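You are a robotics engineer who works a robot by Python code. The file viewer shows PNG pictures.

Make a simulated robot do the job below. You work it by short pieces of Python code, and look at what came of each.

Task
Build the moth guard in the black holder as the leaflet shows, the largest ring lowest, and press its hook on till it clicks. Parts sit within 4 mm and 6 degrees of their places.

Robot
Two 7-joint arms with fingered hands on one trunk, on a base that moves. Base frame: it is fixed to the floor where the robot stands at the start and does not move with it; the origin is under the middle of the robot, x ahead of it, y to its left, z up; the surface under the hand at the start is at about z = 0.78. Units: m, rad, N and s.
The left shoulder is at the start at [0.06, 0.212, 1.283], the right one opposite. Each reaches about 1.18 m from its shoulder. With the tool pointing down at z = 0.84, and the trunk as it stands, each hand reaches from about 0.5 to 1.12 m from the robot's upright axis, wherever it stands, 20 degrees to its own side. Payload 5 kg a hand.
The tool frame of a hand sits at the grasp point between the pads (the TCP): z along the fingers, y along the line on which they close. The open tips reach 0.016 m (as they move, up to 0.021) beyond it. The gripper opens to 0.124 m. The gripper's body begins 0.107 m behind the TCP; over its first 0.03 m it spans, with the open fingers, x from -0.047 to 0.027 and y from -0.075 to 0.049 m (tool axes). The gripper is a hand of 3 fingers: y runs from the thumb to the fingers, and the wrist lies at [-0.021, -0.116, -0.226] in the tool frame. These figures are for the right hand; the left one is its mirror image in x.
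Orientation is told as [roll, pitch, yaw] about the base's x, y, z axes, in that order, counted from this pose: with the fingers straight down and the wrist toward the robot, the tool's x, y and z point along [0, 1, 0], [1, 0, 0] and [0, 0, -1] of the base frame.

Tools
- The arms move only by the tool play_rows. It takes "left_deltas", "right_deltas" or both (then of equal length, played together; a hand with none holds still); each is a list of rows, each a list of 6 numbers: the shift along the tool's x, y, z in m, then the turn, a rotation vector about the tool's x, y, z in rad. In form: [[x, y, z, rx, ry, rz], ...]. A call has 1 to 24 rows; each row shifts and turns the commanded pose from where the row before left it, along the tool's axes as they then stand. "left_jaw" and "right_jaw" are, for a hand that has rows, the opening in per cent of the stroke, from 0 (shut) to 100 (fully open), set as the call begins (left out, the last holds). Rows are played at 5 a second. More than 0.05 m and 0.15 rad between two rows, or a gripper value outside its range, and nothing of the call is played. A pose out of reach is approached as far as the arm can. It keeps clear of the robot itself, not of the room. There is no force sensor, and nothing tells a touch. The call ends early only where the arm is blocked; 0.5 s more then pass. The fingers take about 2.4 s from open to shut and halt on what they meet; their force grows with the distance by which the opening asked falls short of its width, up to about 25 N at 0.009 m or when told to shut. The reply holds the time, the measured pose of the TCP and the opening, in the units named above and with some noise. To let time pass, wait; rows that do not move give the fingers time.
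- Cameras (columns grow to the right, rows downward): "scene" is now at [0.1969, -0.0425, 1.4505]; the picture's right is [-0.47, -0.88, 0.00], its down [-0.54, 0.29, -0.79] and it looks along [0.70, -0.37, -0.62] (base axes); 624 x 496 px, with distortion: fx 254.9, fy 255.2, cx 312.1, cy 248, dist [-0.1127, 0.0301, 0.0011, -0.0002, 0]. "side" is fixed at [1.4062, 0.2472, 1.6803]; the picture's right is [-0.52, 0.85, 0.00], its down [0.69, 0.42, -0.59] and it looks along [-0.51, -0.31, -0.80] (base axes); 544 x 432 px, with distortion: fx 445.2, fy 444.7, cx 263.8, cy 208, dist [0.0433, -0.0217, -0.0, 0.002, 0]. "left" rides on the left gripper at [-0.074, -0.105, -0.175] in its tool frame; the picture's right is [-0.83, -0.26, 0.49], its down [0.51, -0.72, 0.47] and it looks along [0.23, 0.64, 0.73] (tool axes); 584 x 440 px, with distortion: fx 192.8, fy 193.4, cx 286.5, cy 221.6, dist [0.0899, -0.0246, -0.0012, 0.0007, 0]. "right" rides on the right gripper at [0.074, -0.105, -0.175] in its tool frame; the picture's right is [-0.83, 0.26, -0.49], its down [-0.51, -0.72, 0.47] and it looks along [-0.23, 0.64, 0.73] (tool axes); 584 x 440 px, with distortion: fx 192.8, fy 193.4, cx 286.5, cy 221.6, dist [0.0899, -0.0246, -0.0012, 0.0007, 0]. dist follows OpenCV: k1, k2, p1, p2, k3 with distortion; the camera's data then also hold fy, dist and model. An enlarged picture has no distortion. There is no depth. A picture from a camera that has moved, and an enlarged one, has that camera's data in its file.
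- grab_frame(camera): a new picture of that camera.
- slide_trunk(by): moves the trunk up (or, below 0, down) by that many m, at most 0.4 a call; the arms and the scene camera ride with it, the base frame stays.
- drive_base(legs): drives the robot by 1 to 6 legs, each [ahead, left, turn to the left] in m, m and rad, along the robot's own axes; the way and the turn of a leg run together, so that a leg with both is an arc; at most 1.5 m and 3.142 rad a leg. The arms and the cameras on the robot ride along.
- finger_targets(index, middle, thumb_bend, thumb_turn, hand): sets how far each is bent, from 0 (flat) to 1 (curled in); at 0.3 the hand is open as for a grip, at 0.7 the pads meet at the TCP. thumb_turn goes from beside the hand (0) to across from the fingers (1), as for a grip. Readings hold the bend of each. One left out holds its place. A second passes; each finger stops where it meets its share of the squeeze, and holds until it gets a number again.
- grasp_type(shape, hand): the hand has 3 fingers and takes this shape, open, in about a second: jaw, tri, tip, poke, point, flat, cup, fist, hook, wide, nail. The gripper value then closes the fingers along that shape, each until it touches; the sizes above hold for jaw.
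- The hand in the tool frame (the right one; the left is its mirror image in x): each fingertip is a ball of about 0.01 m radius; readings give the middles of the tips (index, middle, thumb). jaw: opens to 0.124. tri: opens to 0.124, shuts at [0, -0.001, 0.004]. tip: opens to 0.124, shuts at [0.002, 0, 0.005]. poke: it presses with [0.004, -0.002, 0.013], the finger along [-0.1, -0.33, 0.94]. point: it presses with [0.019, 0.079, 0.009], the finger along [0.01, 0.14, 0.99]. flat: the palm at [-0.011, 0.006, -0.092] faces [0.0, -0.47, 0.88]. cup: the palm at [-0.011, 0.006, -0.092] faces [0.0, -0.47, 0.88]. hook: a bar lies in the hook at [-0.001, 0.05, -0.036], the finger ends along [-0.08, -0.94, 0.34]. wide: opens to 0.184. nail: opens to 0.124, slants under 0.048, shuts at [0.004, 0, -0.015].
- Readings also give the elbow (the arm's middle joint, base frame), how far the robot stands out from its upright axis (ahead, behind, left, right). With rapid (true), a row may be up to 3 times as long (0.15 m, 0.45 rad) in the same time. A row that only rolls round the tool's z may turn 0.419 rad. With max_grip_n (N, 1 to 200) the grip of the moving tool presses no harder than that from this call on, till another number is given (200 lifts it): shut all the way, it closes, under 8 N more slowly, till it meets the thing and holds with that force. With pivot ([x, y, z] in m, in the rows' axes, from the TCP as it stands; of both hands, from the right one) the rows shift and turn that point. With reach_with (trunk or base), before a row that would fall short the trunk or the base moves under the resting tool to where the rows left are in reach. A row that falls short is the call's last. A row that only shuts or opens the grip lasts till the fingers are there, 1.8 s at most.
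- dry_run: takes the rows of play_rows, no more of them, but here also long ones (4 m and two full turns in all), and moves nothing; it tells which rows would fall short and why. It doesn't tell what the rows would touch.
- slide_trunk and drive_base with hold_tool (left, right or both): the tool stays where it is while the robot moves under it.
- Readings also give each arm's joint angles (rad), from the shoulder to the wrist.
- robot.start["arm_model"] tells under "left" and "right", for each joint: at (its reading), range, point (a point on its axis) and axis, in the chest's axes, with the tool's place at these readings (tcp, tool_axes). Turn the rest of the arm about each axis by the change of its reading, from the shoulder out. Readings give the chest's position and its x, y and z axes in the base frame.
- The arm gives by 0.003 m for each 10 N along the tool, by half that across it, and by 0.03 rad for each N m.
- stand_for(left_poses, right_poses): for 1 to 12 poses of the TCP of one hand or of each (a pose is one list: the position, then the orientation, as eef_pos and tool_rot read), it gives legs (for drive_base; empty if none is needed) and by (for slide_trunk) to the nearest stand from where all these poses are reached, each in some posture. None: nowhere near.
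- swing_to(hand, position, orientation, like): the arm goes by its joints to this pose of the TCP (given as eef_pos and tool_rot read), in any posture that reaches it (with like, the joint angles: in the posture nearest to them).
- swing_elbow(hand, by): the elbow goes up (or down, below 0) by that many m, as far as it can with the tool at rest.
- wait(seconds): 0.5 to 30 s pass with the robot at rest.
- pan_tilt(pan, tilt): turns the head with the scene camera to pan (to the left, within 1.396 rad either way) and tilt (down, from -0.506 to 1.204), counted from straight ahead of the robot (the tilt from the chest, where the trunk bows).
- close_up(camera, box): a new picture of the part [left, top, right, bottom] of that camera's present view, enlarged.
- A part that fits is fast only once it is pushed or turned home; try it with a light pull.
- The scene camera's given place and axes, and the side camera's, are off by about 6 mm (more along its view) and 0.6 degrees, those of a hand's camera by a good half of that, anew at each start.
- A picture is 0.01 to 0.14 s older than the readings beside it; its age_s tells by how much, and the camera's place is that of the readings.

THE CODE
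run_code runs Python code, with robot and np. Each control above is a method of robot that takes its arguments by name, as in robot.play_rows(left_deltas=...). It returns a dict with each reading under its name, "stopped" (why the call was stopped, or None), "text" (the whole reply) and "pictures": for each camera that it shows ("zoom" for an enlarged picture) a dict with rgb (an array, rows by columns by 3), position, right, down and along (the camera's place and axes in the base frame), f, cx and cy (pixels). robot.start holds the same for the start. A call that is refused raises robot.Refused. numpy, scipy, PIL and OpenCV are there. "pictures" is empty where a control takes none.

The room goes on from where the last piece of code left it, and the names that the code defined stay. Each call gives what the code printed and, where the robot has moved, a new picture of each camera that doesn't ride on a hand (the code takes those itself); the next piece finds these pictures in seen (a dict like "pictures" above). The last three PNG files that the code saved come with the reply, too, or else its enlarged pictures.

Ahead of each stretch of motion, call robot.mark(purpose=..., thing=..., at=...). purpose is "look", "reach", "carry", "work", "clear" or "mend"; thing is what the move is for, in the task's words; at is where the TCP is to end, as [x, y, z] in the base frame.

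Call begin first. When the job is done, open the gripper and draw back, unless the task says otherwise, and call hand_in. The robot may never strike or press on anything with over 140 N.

Request:
begin()

```text
The code runs in /workdir/runs/start0.
clock: 0.0
left_eef_pos: [0.6752, 0.2419, 1.0249]
left_tool_rot: [0.0, -0.001, -0.001]
left_gripper_width: 0.1237
left_shape: jaw
left_bend: [0.3, 0.3, 0.3, 0.97]
left_fingertips: [[-0.0087, 0.0713, 0.0041], [0.0152, 0.0713, 0.0051], [-0.0001, -0.0723, 0.0027]]
left_joint angles: [0.99, 0.686, -0.365, 2.149, 0.618, -1.759, 0.628]
left_elbow: [0.2969, 0.5039, 0.9872]
right_eef_pos: [0.6899, -0.3537, 1.0711]
right_tool_rot: [0.002, 0.001, 0.0]
right_gripper_width: 0.1234
right_shape: jaw
right_bend: [0.3, 0.3, 0.3, 0.97]
right_fingertips: [[0.0099, 0.071, 0.0042], [-0.0166, 0.0716, 0.005], [0.0005, -0.0725, 0.0015]]
right_joint angles: [0.979, 0.321, 0.159, 2.053, 0.363, -2.005, 0.014]
right_elbow: [0.3354, -0.3696, 0.9236]
trunk travel left (down, up): [-0.474, 0.09]
robot x, y, heading: [-0.0019, -0.0001, 0.001]
stands out: [0.785, 0.26, 0.598, 0.451]
chest position: [0.0415, -0.0004, 1.2918]
chest axes: [[0.9199, 0.0, -0.392], [0.0, 1.0, 0.0], [0.392, 0.0, 0.9199]]
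head pan, tilt: [-0.487, 0.663]
at 0 s; pictures: scene, side
```

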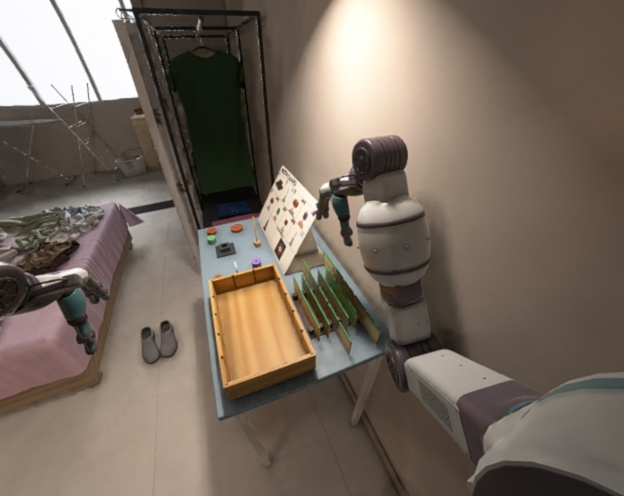

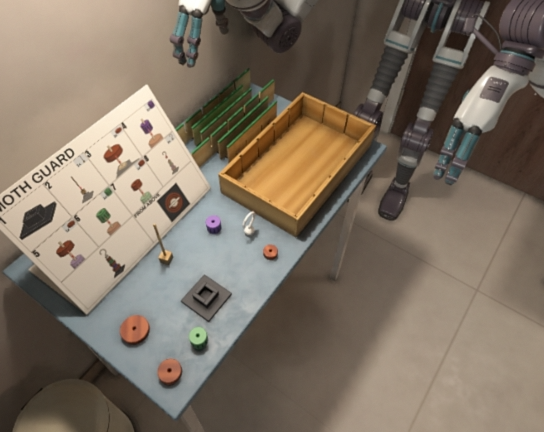

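```python
from PIL import Image
import cv2
def save(p,name):
    Image.fromarray(np.asarray(p['rgb']).astype(np.uint8)).save(name)
print(robot.start.keys())
print(robot.start['arm_model'])
r=robot.close_up(camera='side',box=[0,80,220,320])
print(r['text'])
z=r['pictures']['zoom']; print({k:v for k,v in z.items() if k!='rgb'}, z['rgb'].shape)
save(z,'a.png')
r=robot.close_up(camera='side',box=[100,200,300,400])
save(r['pictures']['zoom'],'b.png')
r=robot.close_up(camera='scene',box=[190,160,330,300])
save(r['pictures']['zoom'],'c.png')
```

```text
dict_keys(['stopped', 'text', 'clock', 'left_eef_pos', 'left_tool_rot', 'left_gripper_width', 'left_shape', 'left_bend', 'left_fingertips', 'left_joint angles', 'left_elbow', 'right_eef_pos', 'right_tool_rot', 'right_gripper_width', 'right_shape', 'right_bend', 'right_fingertips', 'right_joint angles', 'right_elbow', 'trunk travel left (down, up)', 'robot x, y, heading', 'stands out', 'chest position', 'chest axes', 'head pan, tilt', 'pictures', 'arm_model'])
{'left': {'at': [0.98943, 0.68522, -0.36547, 2.14798, 0.61767, -1.75877, 0.62849], 'range': [[-1.15192, 2.96706], [-0.40143, 2.56563], [-2.56563, 2.56563], [0.03491, 2.51327], [-2.86234, 2.86234], [-2.00713, 2.00713], [-3.00197, 3.00197]], 'point': [[0.02, 0.1279, 0.0], [0.02, 0.2117, 0.0], [0.1129, 0.3025, -0.061], [0.3548, 0.5045, -0.1798], [0.4212, 0.4366, -0.0693], [0.4918, 0.2632, 0.1656], [0.5394, 0.2633, 0.1381]], 'axis': [[0.0, -1.0, 0.0], [0.5491, 0.0, 0.8357], [-0.6471, -0.6328, 0.4252], [0.2977, -0.7232, -0.6232], [-0.235, 0.5772, -0.782], [-0.2932, -0.8092, -0.5092], [-0.8665, -0.0002, 0.4992]], 'slides': [False, False, False, False, False, False, False], 'tcp': [0.6866, 0.2419, 0.0034], 'tool_axes': [[-0.0004, 1.0, -0.0003], [0.9202, 0.0004, 0.3916], [0.3916,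 -0.0001, -0.9202]]}, 'right': {'at': [0.97861, 0.32114, 0.15882, 2.05181, 0.36303, -2.00538, 0.01449], 'range': [[-1.15192, 2.96706], [-0.40143, 2.56563], [-2.56563, 2.56563], [0.03491, 2.51327], [-2.86234, 2.86234], [-2.00713, 2.00713], [-3.00197, 3.00197]], 'point': [[0.02, -0.128, 0.0], [0.02, -0.2117, 0.0], [0.133, -0.257, -0.076], [0.415, -0.3682, -0.2229], [0.4609, -0.3789, -0.085], [0.4872, -0.3749, 0.2142], [0.5348, -0.3749, 0.1867]], 'axis': [[0.0, -1.0, 0.0], [-0.5581, 0.0, -0.8298], [0.7873, -0.3157, -0.5296], [-0.3469, -0.9369, 0.0428], [0.0876, 0.0131, 0.9961], [0.0073, -0.9999, 0.0125], [0.8666, 0.0001, -0.4989]], 'slides': [False, False, False, False, False, False, False], 'tcp': [0.6821, -0.3536, 0.0521], 'tool_axes': [[-0.0001, 1.0, 0.0001], [0.92, 0.0001, 0.3919], [0.3919, 0.0001, -0.92]]}}
1.82 times; it has an f, cx and cy of its own
{'position': array([1.4062, 0.2472, 1.6803]), 'right': array([-0.5195,  0.8545,  0.    ]), 'down': array([ 0.687 ,  0.4177, -0.5947]), 'along': array([-0.5081, -0.3089, -0.804 ]), 'f': 808.7, 'cx': 509.8, 'cy': 231.9, 'age_s': 0.123} (435, 544, 3)
at 0 s; pictures: a.png, b.png, c.png
```

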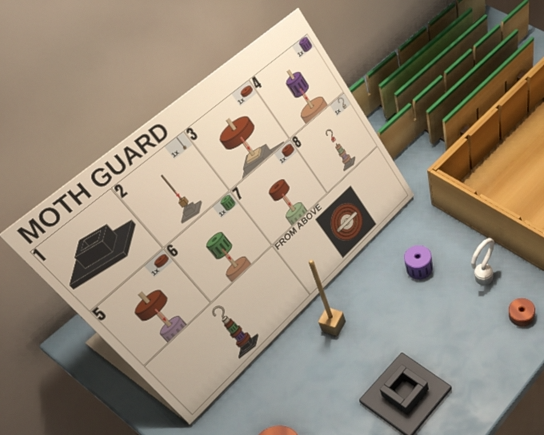

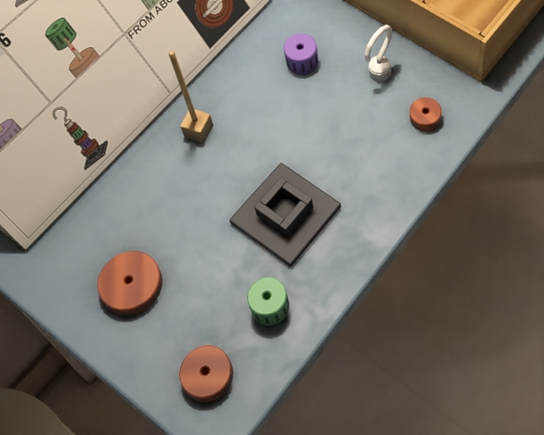

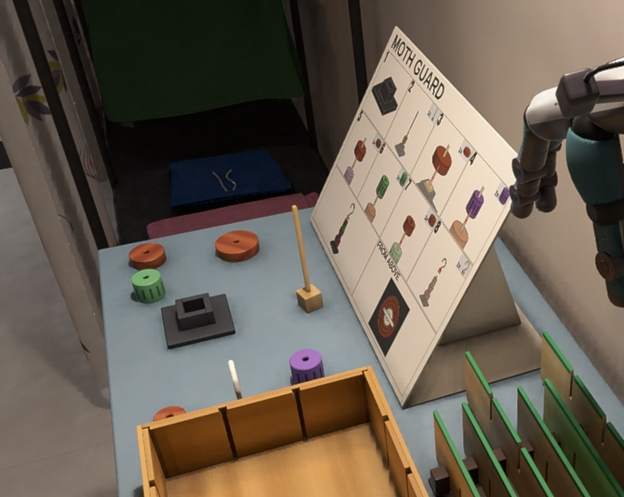

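```python
def zoom(cam,box,name,scale=2):
    r=robot.close_up(camera=cam,box=box); z=r['pictures']['zoom']
    im=Image.fromarray(np.asarray(z['rgb']).astype(np.uint8))
    if scale!=1: im=im.resize((int(im.width*scale),int(im.height*scale)),Image.LANCZOS)
    im.save(name); return z
z1=zoom('side',[5,150,115,250],'a.png')
z2=zoom('side',[85,90,195,190],'b.png')
z3=zoom('side',[95,160,205,290],'c.png')
```

```text
at 0 s; pictures: a.png, b.png, c.png
```

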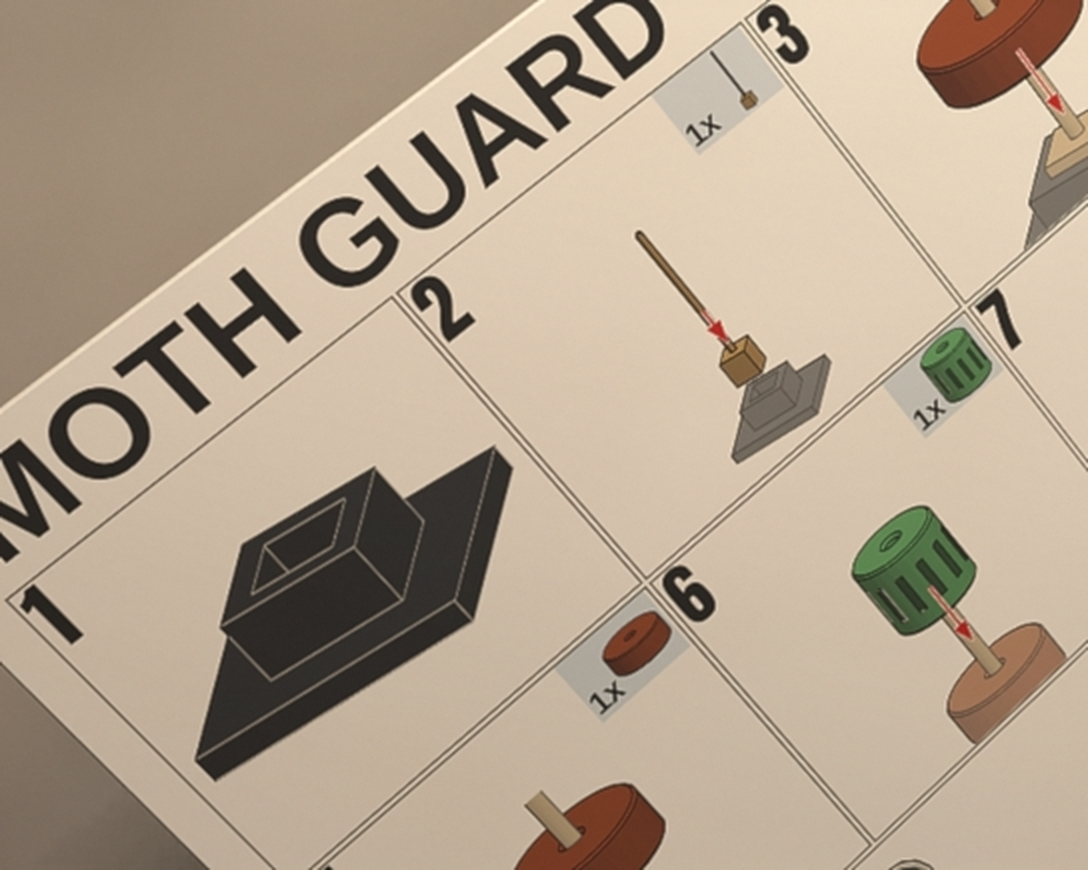

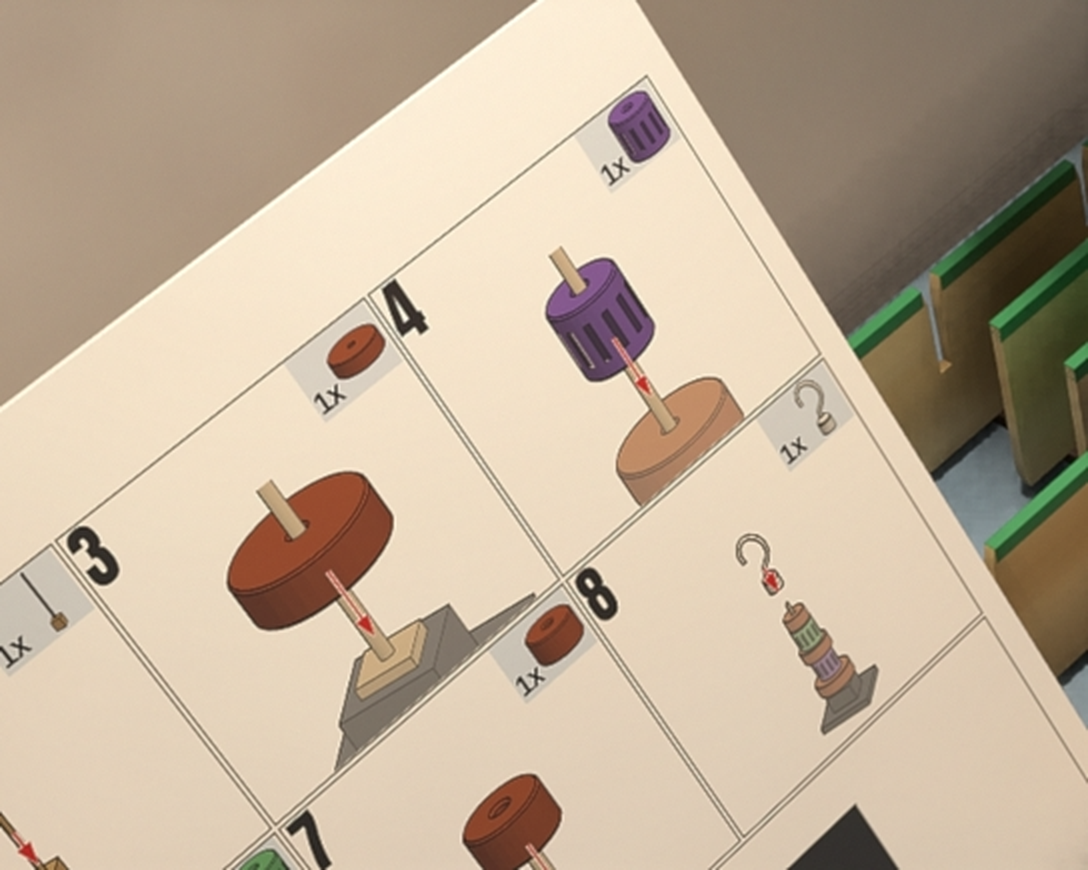

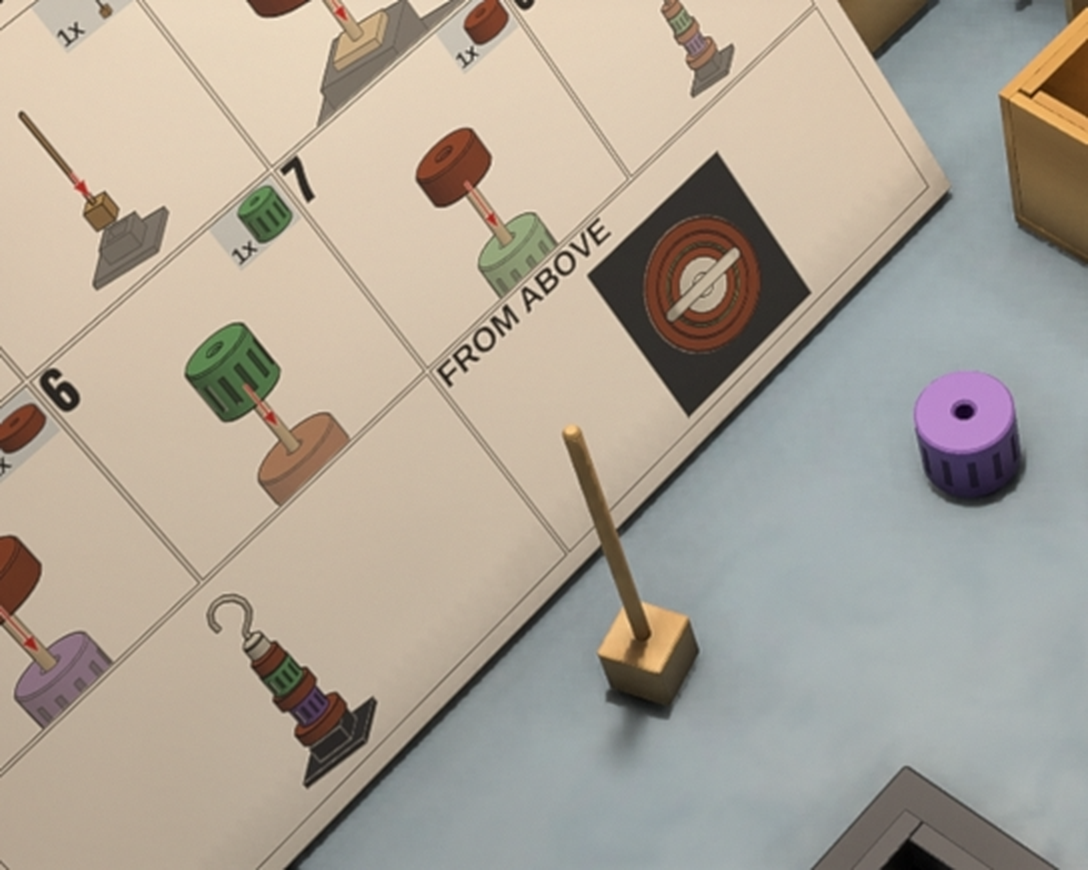

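```python
z4=zoom('side',[195,195,285,267],'a.png')
z5=zoom('side',[150,255,240,327],'b.png')
z6=zoom('side',[115,305,225,393],'c.png')
for z in (z4,z5,z6): print({k:v for k,v in z.items() if k!='rgb'}, z['rgb'].shape)
```

```text
{'position': array([1.4062, 0.2472, 1.6803]), 'right': array([-0.5195,  0.8545,  0.    ]), 'down': array([ 0.687 ,  0.4177, -0.5947]), 'along': array([-0.5081, -0.3089, -0.804 ]), 'f': 2688.4, 'cx': 415.5, 'cy': 78.7, 'age_s': 0.123} (435, 544, 3)
{'position': array([1.4062, 0.2472, 1.6803]), 'right': array([-0.5195,  0.8545,  0.    ]), 'down': array([ 0.687 ,  0.4177, -0.5947]), 'along': array([-0.5081, -0.3089, -0.804 ]), 'f': 2696.4, 'cx': 687.9, 'cy': -284.5, 'age_s': 0.123} (435, 544, 3)
{'position': array([1.4062, 0.2472, 1.6803]), 'right': array([-0.5195,  0.8545,  0.    ]), 'down': array([ 0.687 ,  0.4177, -0.5947]), 'along': array([-0.5081, -0.3089, -0.804 ]), 'f': 2212.5, 'cx': 736.3, 'cy': -479.9, 'age_s': 0.123} (435, 544, 3)
at 0 s; pictures: a.png, b.png, c.png
```

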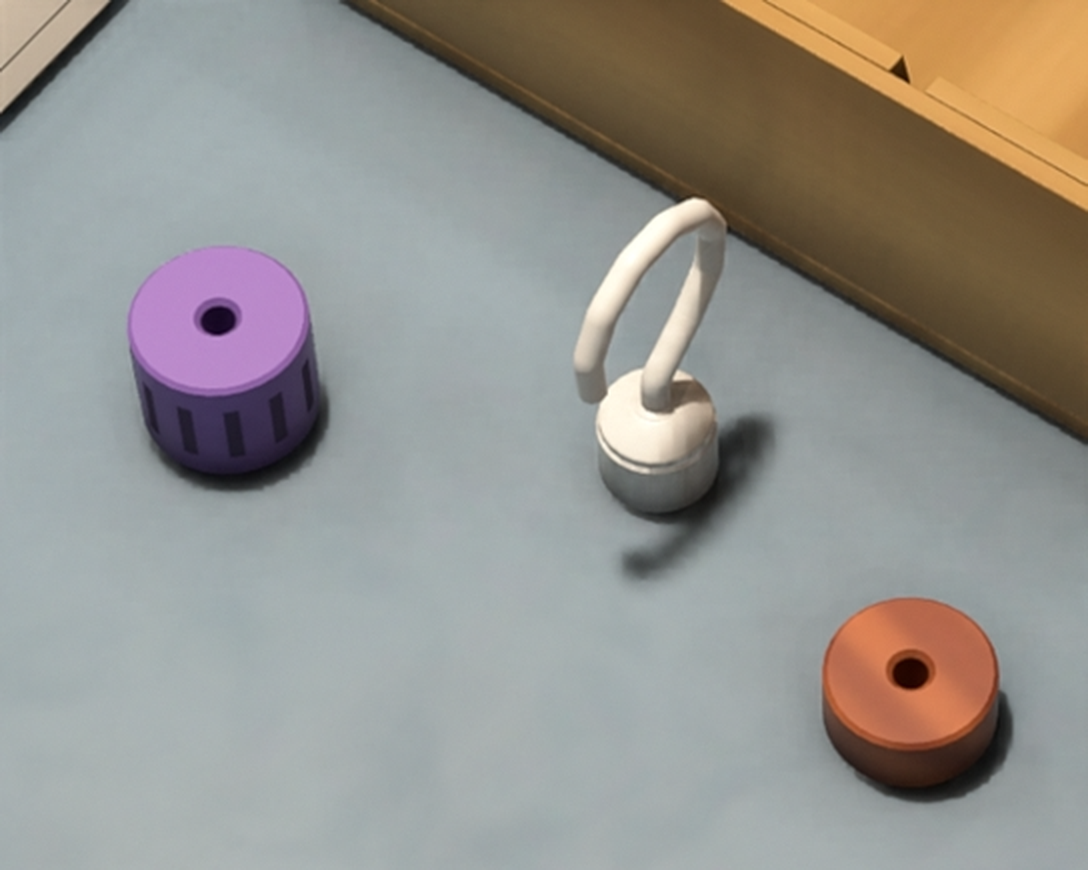

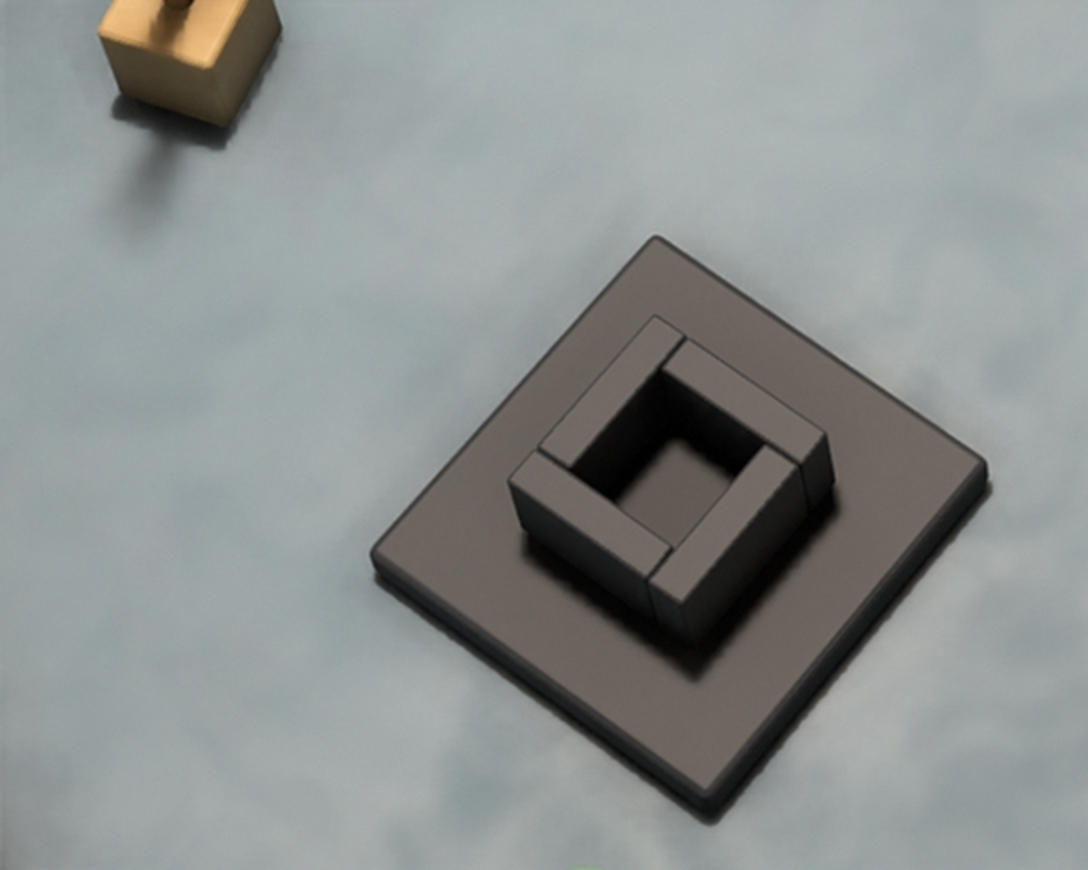

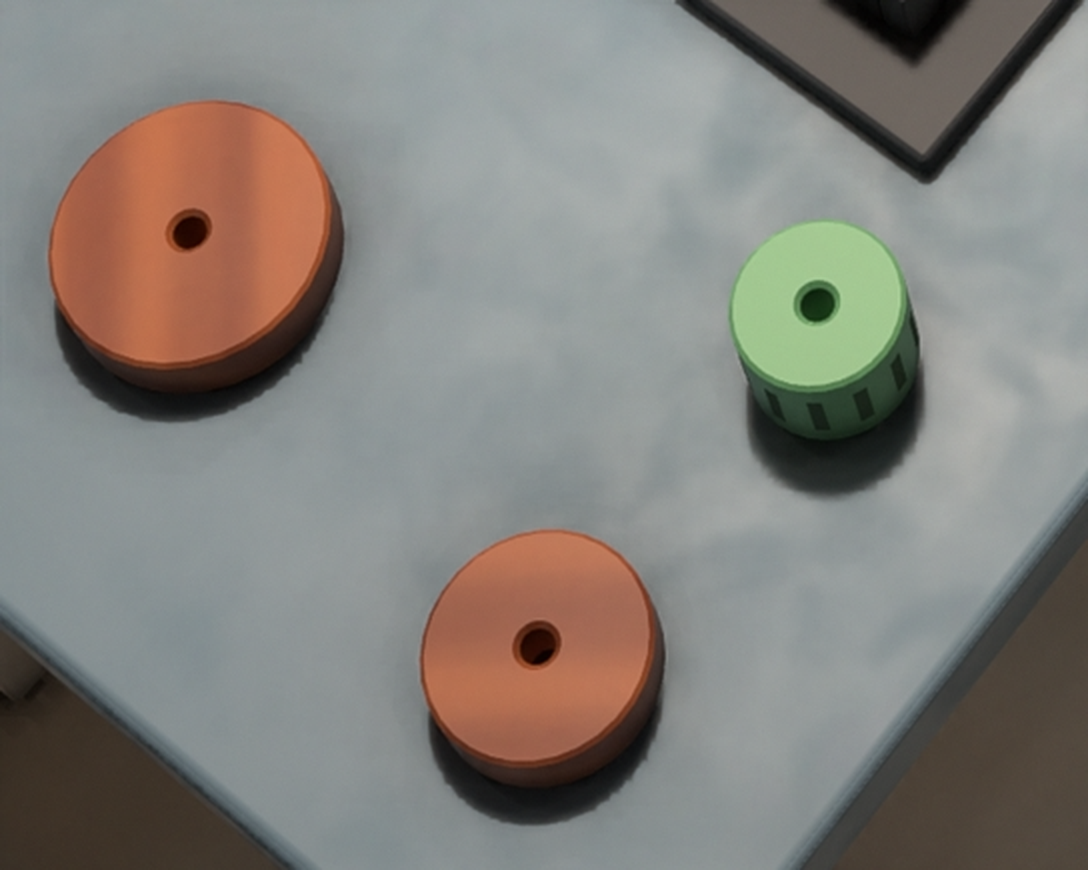

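```python
z7=zoom('scene',[197,205,277,269],'a.png')
z8=zoom('scene',[205,235,285,299],'b.png')
z9=zoom('side',[95,235,145,285],'c.png')
for z in (z7,z8,z9): print({k:v for k,v in z.items() if k!='rgb'}, z['rgb'].shape)
```

```text
{'position': array([ 0.1969, -0.0425,  1.4505]), 'right': array([-0.4676, -0.884 ,  0.    ]), 'down': array([-0.5441,  0.2878, -0.7882]), 'along': array([ 0.6967, -0.3685, -0.6155]), 'f': 1916.9, 'cx': 888.6, 'cy': 334.0, 'age_s': 0.105} (497, 624, 3)
{'position': array([ 0.1969, -0.0425,  1.4505]), 'right': array([-0.4676, -0.884 ,  0.    ]), 'down': array([-0.5441,  0.2878, -0.7882]), 'along': array([ 0.6967, -0.3685, -0.6155]), 'f': 1927.3, 'cx': 828.9, 'cy': 101.5, 'age_s': 0.105} (497, 624, 3)
{'position': array([1.4062, 0.2472, 1.6803]), 'right': array([-0.5195,  0.8545,  0.    ]), 'down': array([ 0.687 ,  0.4177, -0.5947]), 'along': array([-0.5081, -0.3089, -0.804 ]), 'f': 3879.3, 'cx': 1521.0, 'cy': -234.6, 'age_s': 0.123} (435, 544, 3)
at 0 s; pictures: a.png, b.png, c.png
```

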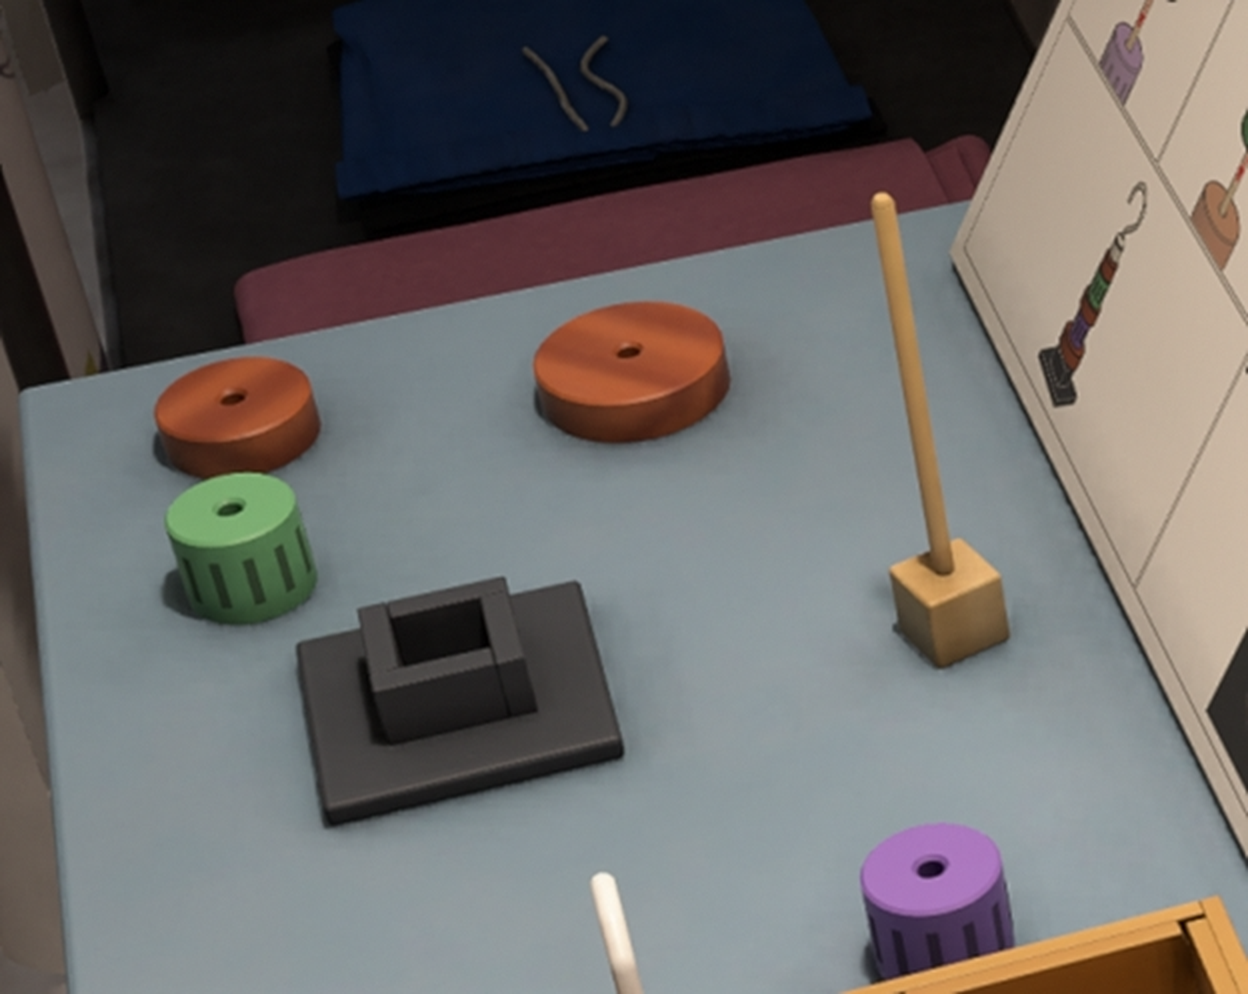

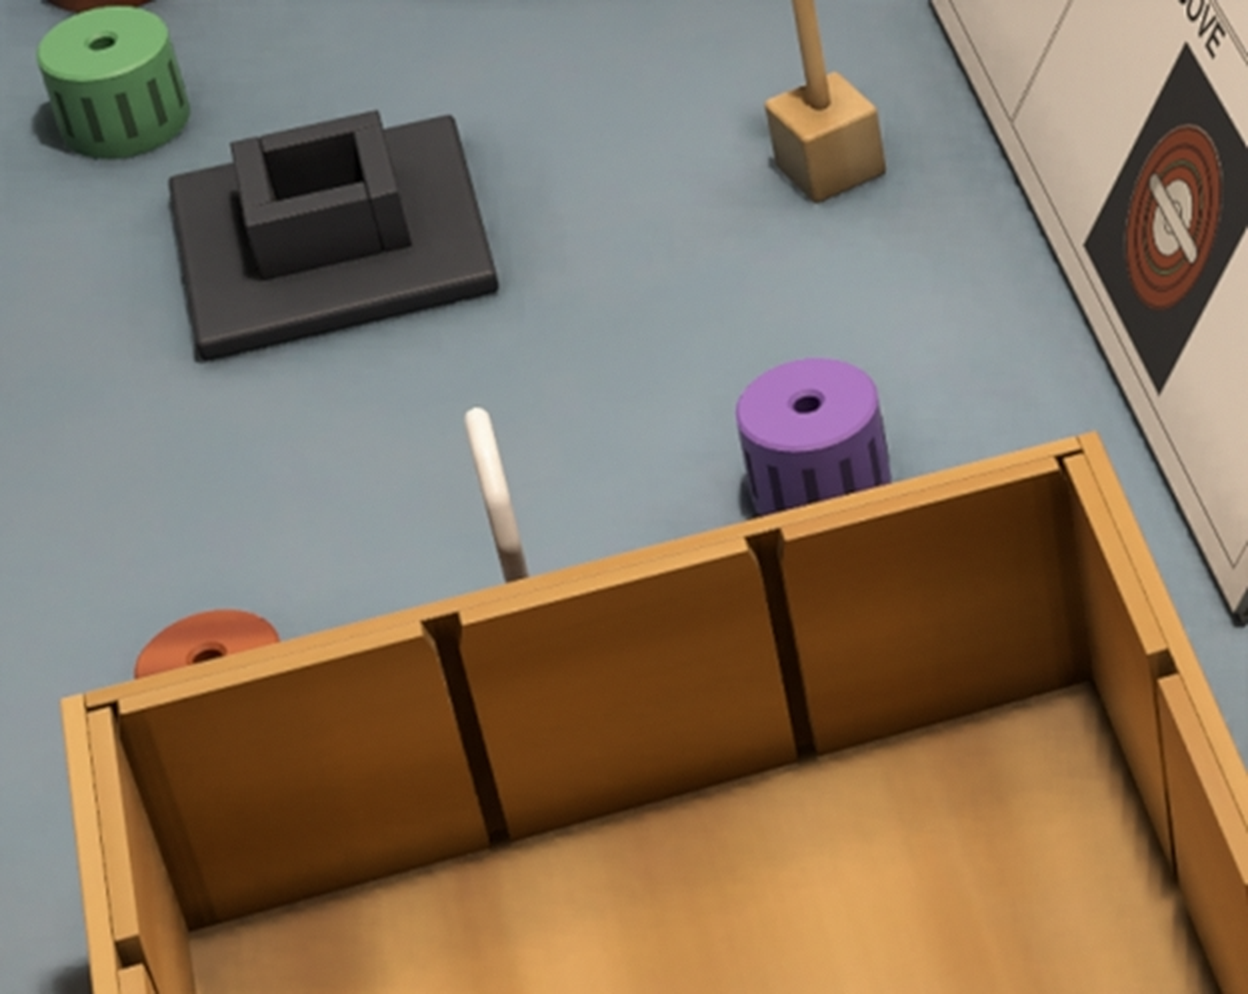

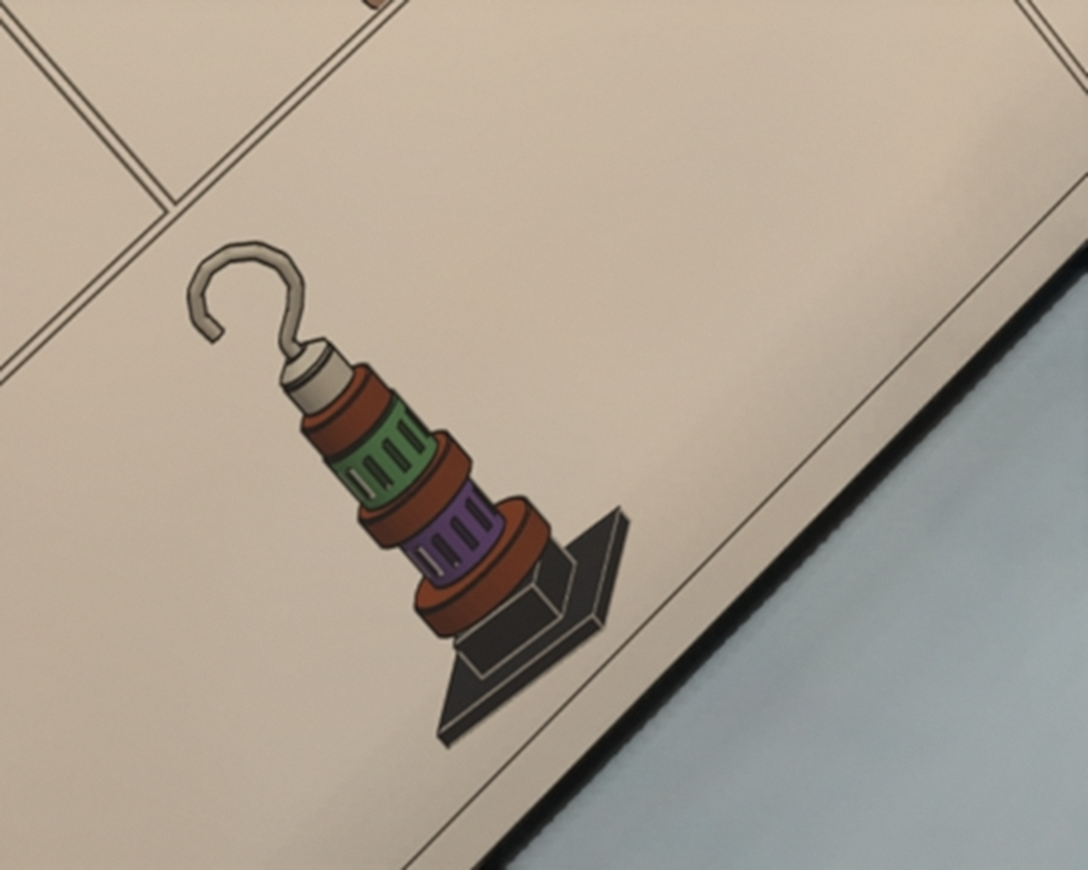

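```python
np.set_printoptions(precision=4,suppress=True,linewidth=160)
def ray(z,u,v,s=2):
    u=(u+.5)/s-.5; v=(v+.5)/s-.5
    d=np.array(z['along'])+np.array(z['right'])*(u-z['cx'])/z['f']+np.array(z['down'])*(v-z['cy'])/z['f']
    return np.array(z['position'],float), d/np.linalg.norm(d)
def tri(rays):
    A=np.zeros((3,3));b=np.zeros(3)
    for o,d in rays:
        M=np.eye(3)-np.outer(d,d);A+=M;b+=M@o
    p=np.linalg.solve(A,b)
    return p,[float(np.linalg.norm(np.cross(p-o,d))) for o,d in rays]
def onz(r,zz):
    o,d=r; return o+d*(zz-o[2])/d[2]
def proj(z,p,s=2):
    q=np.array(p)-z['position']; w=q@z['along']
    u=z['cx']+z['f']*(q@z['right'])/w; v=z['cy']+z['f']*(q@z['down'])/w
    return np.array([(u+.5)*s-.5,(v+.5)*s-.5])
pairs={'big':((z6,189,229),(z7,629,350)),'mid':((z6,537,644),(z7,233,397)),'green':((z6,817,302),(z7,231,508)),
'purple':((z4,218,316),(z7,931,866)),'small':((z4,910,669),(z8,208,654)),'rodtip':((z3,572,431),(z7,883,201)),
'rodbase':((z3,641,634),(z7,943,566)),
'plateA':((z5,656,239),(z7,621,745)),'plateB':((z5,984,463),(z7,329,812)),'plateC':((z5,709,795),(z7,299,646)),'plateD':((z5,374,553),(z7,577,584)),
'wallA':((z5,656,316),(z7,525,657)),'wallB':((z5,824,433),(z7,374,689)),'wallC':((z5,683,602),(z7,359,608)),'wallD':((z5,509,482),(z7,505,578)),
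}
P={}
for k,v in pairs.items():
    p,e=tri([ray(*a) for a in v]); P[k]=p; print(k,p,np.round(e,4))
```

```text
big [ 1.2469 -0.1808  0.7886] [0.0151 0.0151]
mid [ 1.2774 -0.0654  0.7896] [0.0163 0.0163]
green [ 1.1958 -0.054   0.804 ] [0.0157 0.0157]
purple [ 0.9489 -0.1859  0.8054] [0.0122 0.0122]
small [ 0.9429 -0.0314  0.7933] [0.0137 0.0137]
rodtip [ 1.0774 -0.2312  0.9194] [0.0124 0.0124]
rodbase [ 1.0793 -0.2306  0.7987] [0.0129 0.0129]
plateA [ 1.0678 -0.131   0.7798] [0.0138 0.0138]
plateB [ 1.0751 -0.0531  0.7811] [0.0145 0.0145]
plateC [ 1.1529 -0.0598  0.7813] [0.0153 0.0153]
plateD [ 1.146  -0.1379  0.7803] [0.0146 0.0146]
wallA [ 1.0889 -0.1136  0.8019] [0.0144 0.0144]
wallB [ 1.0929 -0.0738  0.803 ] [0.0144 0.0144]
wallC [ 1.1322 -0.0772  0.8025] [0.0151 0.0151]
wallD [ 1.1288 -0.1172  0.8011] [0.0146 0.0146]
at 0 s; pictures: none, as the robot has not moved
```

```python
sc=robot.start['pictures']['scene']; sd=robot.start['pictures']['side']
print({k:v for k,v in sc.items() if k!='rgb'})
print({k:v for k,v in sd.items() if k!='rgb'})
def rayfull(p,u,v):
    K=np.array([[p.get('fx',p['f']),0,p['cx']],[0,p.get('fy',p['f']),p['cy']],[0,0,1]],float)
    x,y=cv2.undistortPointsIter(np.array([[[u,v]]],float),K,np.array(p['dist'],float),None,None,(3,100,1e-9))[0,0]
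    d=np.array(p['along'])+x*np.array(p['right'])+y*np.array(p['down'])
    return np.array(p['position'],float),d/np.linalg.norm(d)
for n,u,v,zz in [('tNL',219,417,.775),('tNR',388,350,.775),('tFL',198,230,.775),('legNL',268,464,0),('legNR',354,424,0),('slip1',150,363,0),('slip2',168,357,0),('slip3',166,322,0),('bedfoot',95,385,0),('bedfar',130,250,0),('bedleft',0,412,0),('boxNL',222,388,.85),('boxNR',315,357,.85),('boxFL',209,281,.85),('boxFR',277,265,.85),('wallfloor',400,490,0)]:
    print(n,onz(rayfull(sc,u,v),zz))
for n,u,v,zz in [('tNL',386,147,.775),('tFL',176,418,.775),('tFR',4,270,.775),('foot',390,215,0),('leafL',85,314,.775),('leafR',210,190,.775),('boxFL',298,215,.85),('boxFR',221,173,.85)]:
    print(n,onz(rayfull(sd,u,v),zz))
for n,a,b in [('leaftopR',(148,85),(318,203)),('leafbotR',(210,190),(283,274))]:
    print(n,tri([rayfull(sd,*a),rayfull(sc,*b)]))
Image.fromarray(sc['rgb']).resize((1248,992),Image.LANCZOS).save('a.png')
Image.fromarray(sd['rgb']).resize((1088,864),Image.LANCZOS).save('b.png')
```

```text
{'position': array([ 0.1969, -0.0425,  1.4505]), 'right': array([-0.4676, -0.884 ,  0.    ]), 'down': array([-0.5441,  0.2878, -0.7882]), 'along': array([ 0.6967, -0.3685, -0.6155]), 'f': 254.9, 'cx': 312.1, 'cy': 248.0, 'fy': 255.2, 'dist': array([-0.1127,  0.0301,  0.0011, -0.0002,  0.    ]), 'model': 'radial', 'age_s': 0.105}
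{'position': array([1.4062, 0.2472, 1.6803]), 'right': array([-0.5195,  0.8545,  0.    ]), 'down': array([ 0.687 ,  0.4177, -0.5947]), 'along': array([-0.5081, -0.3089, -0.804 ]), 'f': 445.2, 'cx': 263.8, 'cy': 208.0, 'fy': 444.7, 'dist': array([ 0.0433, -0.0217, -0.    ,  0.002 ,  0.    ]), 'model': 'radial', 'age_s': 0.123}
tNL [0.4833 0.0594 0.775 ]
tNR [ 0.4346 -0.4172  0.775 ]
tFL [ 1.3464 -0.0237  0.775 ]
legNL [0.5096 0.0214 0.    ]
legNR [ 0.4655 -0.4242  0.    ]
slip1 [1.2958 0.4959 0.    ]
slip2 [1.2893 0.3884 0.    ]
slip3 [1.5763 0.3794 0.    ]
bedfoot [1.2905 0.8028 0.    ]
bedfar [2.6374 0.6606 0.    ]
bedleft [1.3641 1.2342 0.    ]
boxNL [0.5105 0.027  0.85  ]
boxNR [ 0.4815 -0.2013  0.85  ]
boxFL [ 0.8798 -0.0141  0.85  ]
boxFR [ 0.8485 -0.2468  0.85  ]
wallfloor [ 0.1489 -0.4507  0.    ]
tNL [0.4748 0.081  0.775 ]
tFL [1.3353 0.0123 0.775 ]
tFR [ 1.2909 -0.5144  0.775 ]
foot [ 0.076   0.1205 -0.    ]
leafL [ 1.274 -0.281  0.775]
leafR [ 0.857  -0.2508  0.775 ]
boxFL [0.8578 0.0055 0.85  ]
boxFR [ 0.8445 -0.2176  0.85  ]
leaftopR (array([ 0.8463, -0.4016,  1.049 ]), [0.008846762027854754, 0.008846762027854742])
leafbotR (array([ 0.8592, -0.2599,  0.7811]), [0.010983023346781369, 0.010983023346781237])
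at 0 s; pictures: a.png, b.png
```

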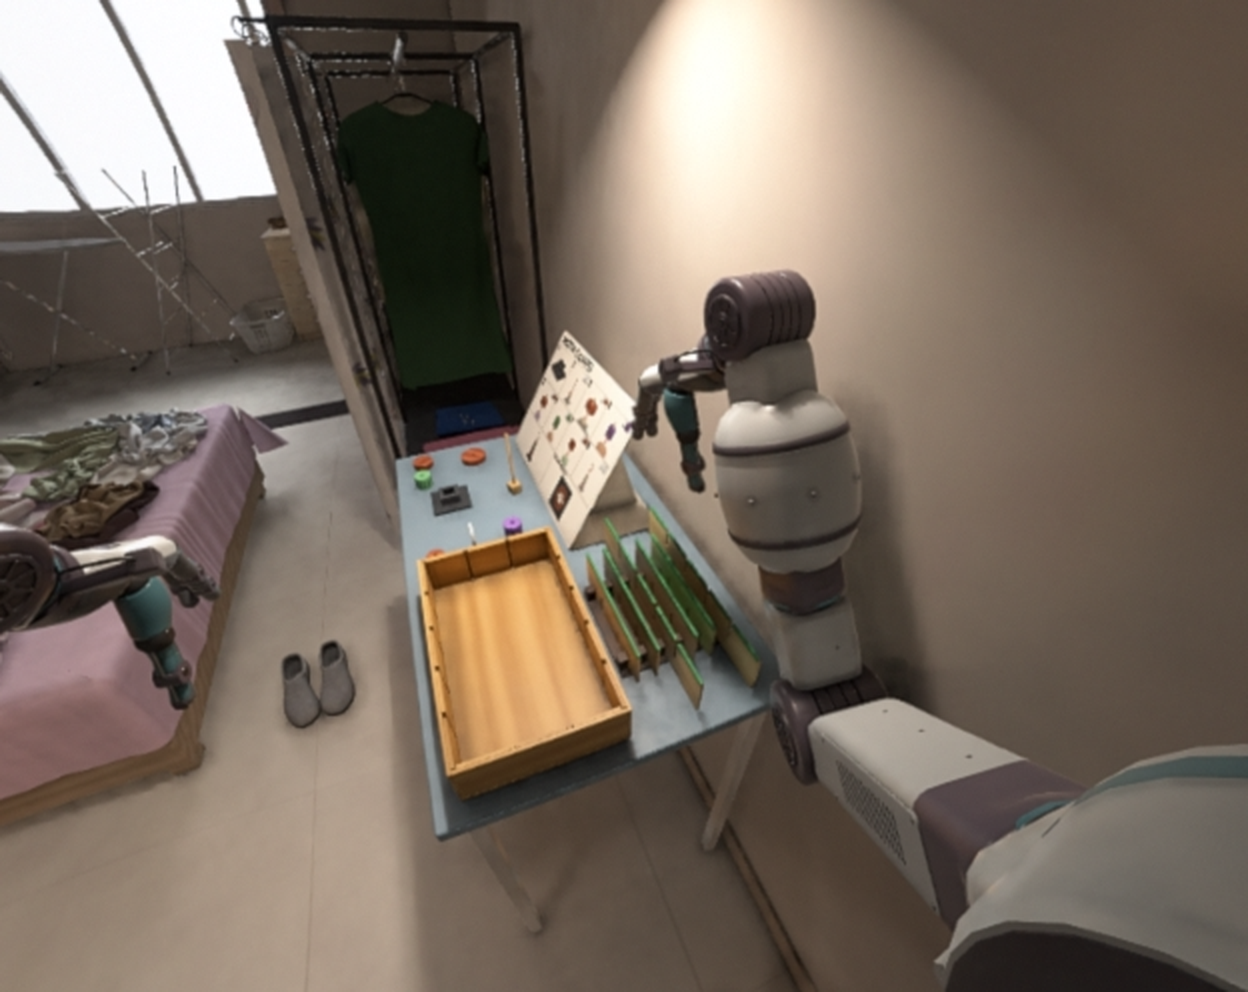

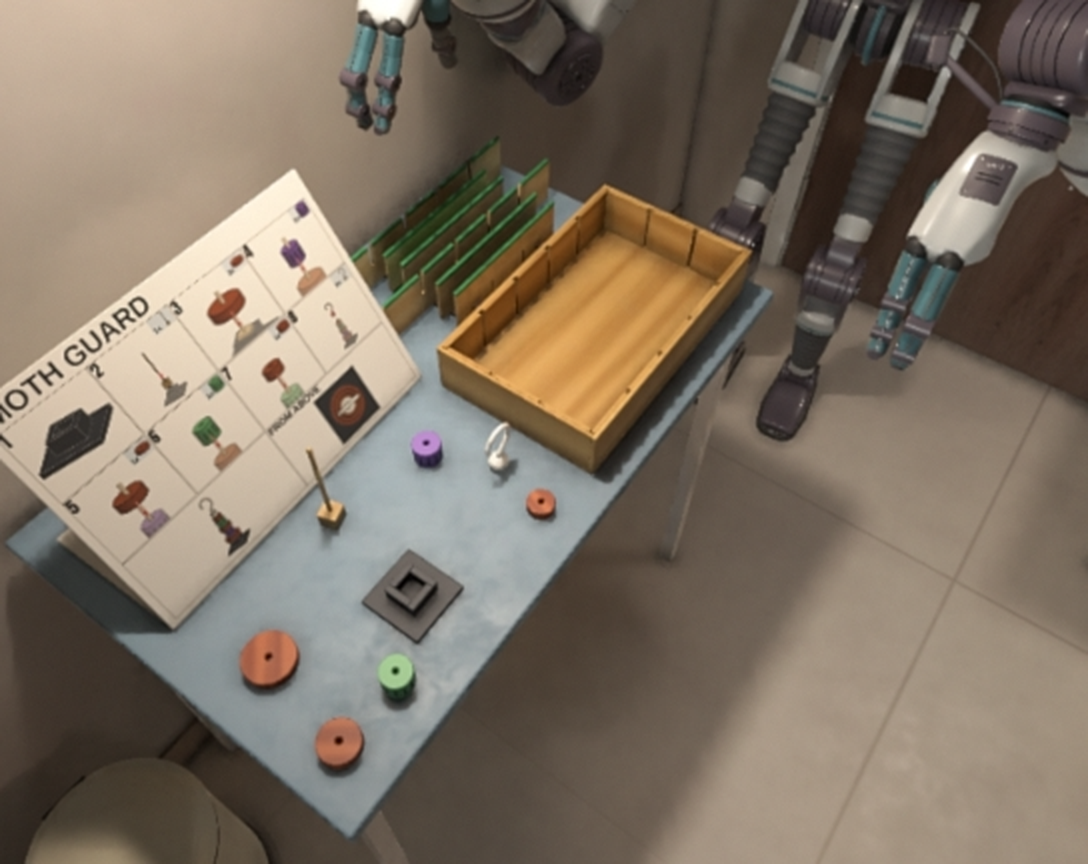

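```python
r=robot.grab_frame(camera='left'); pl=r['pictures']['left']
print({k:v for k,v in pl.items() if k!='rgb'})
Image.fromarray(pl['rgb']).resize((1168,880),Image.LANCZOS).save('a.png')
za=zoom('scene',[0,250,140,365],'b.png')
zb=zoom('side',[400,40,544,200],'c.png')
for n,u,v in [('a',543,431),('b',543,200),('c',400,140),('d',543,300),('e',400,431)]:
    print(n,onz(rayfull(sd,u,v),0))
print('box FL top',tri([rayfull(sd,297.5,218),ray(z8,63,700)]))
print('box FR top',tri([rayfull(sd,219.5,174),ray(z8,1097,432)]))
print('box NL top',tri([rayfull(sd,375,126),rayfull(sc,224,389)]))
for yaw in (-0.7,-1.65):
    poses=[[1.11,-0.095,0.95,0,0,yaw],[1.277,-0.065,0.8,0,0,yaw],[1.247,-0.18,0.8,0,0,yaw],[0.943,-0.03,0.8,0,0,yaw],[1.078,-0.23,0.9,0,0,yaw]]
    print(robot.stand_for(left_poses=poses)['text'])
```

```text
{'position': array([0.5695, 0.167 , 1.2   ]), 'right': array([-0.2614, -0.8313, -0.4906]), 'down': array([-0.7222,  0.5056, -0.472 ]), 'along': array([ 0.6404,  0.2309, -0.7325]), 'f': 192.8, 'cx': 286.5, 'cy': 221.6, 'fy': 193.4, 'dist': array([ 0.0899, -0.0246, -0.0012,  0.0007,  0.    ]), 'model': 'radial', 'age_s': 0.097}
a [0.6564 0.8913 0.    ]
b [-0.3739  0.6932  0.    ]
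c [-0.4079 -0.0182  0.    ]
d [0.1559 0.7965 0.    ]
e [0.9096 0.4847 0.    ]
box FL top (array([ 0.8713, -0.002 ,  0.8569]), [0.012428653839080359, 0.012428653839080345])
box FR top (array([ 0.8497, -0.2305,  0.8539]), [0.012123727005459217, 0.012123727005459214])
box NL top (array([0.5016, 0.0321, 0.8548]), [0.009471317345925118, 0.00947131734592513])
legs: [[0.225, -0.075, 0.0], [0.0, 0.0, -0.524]]
by: -0.3
legs: [[0.675, 0.3, 0.0], [0.0, 0.0, -0.524]]
by: 0.0
at 0 s; pictures: scene, side, a.png, b.png, c.png
```

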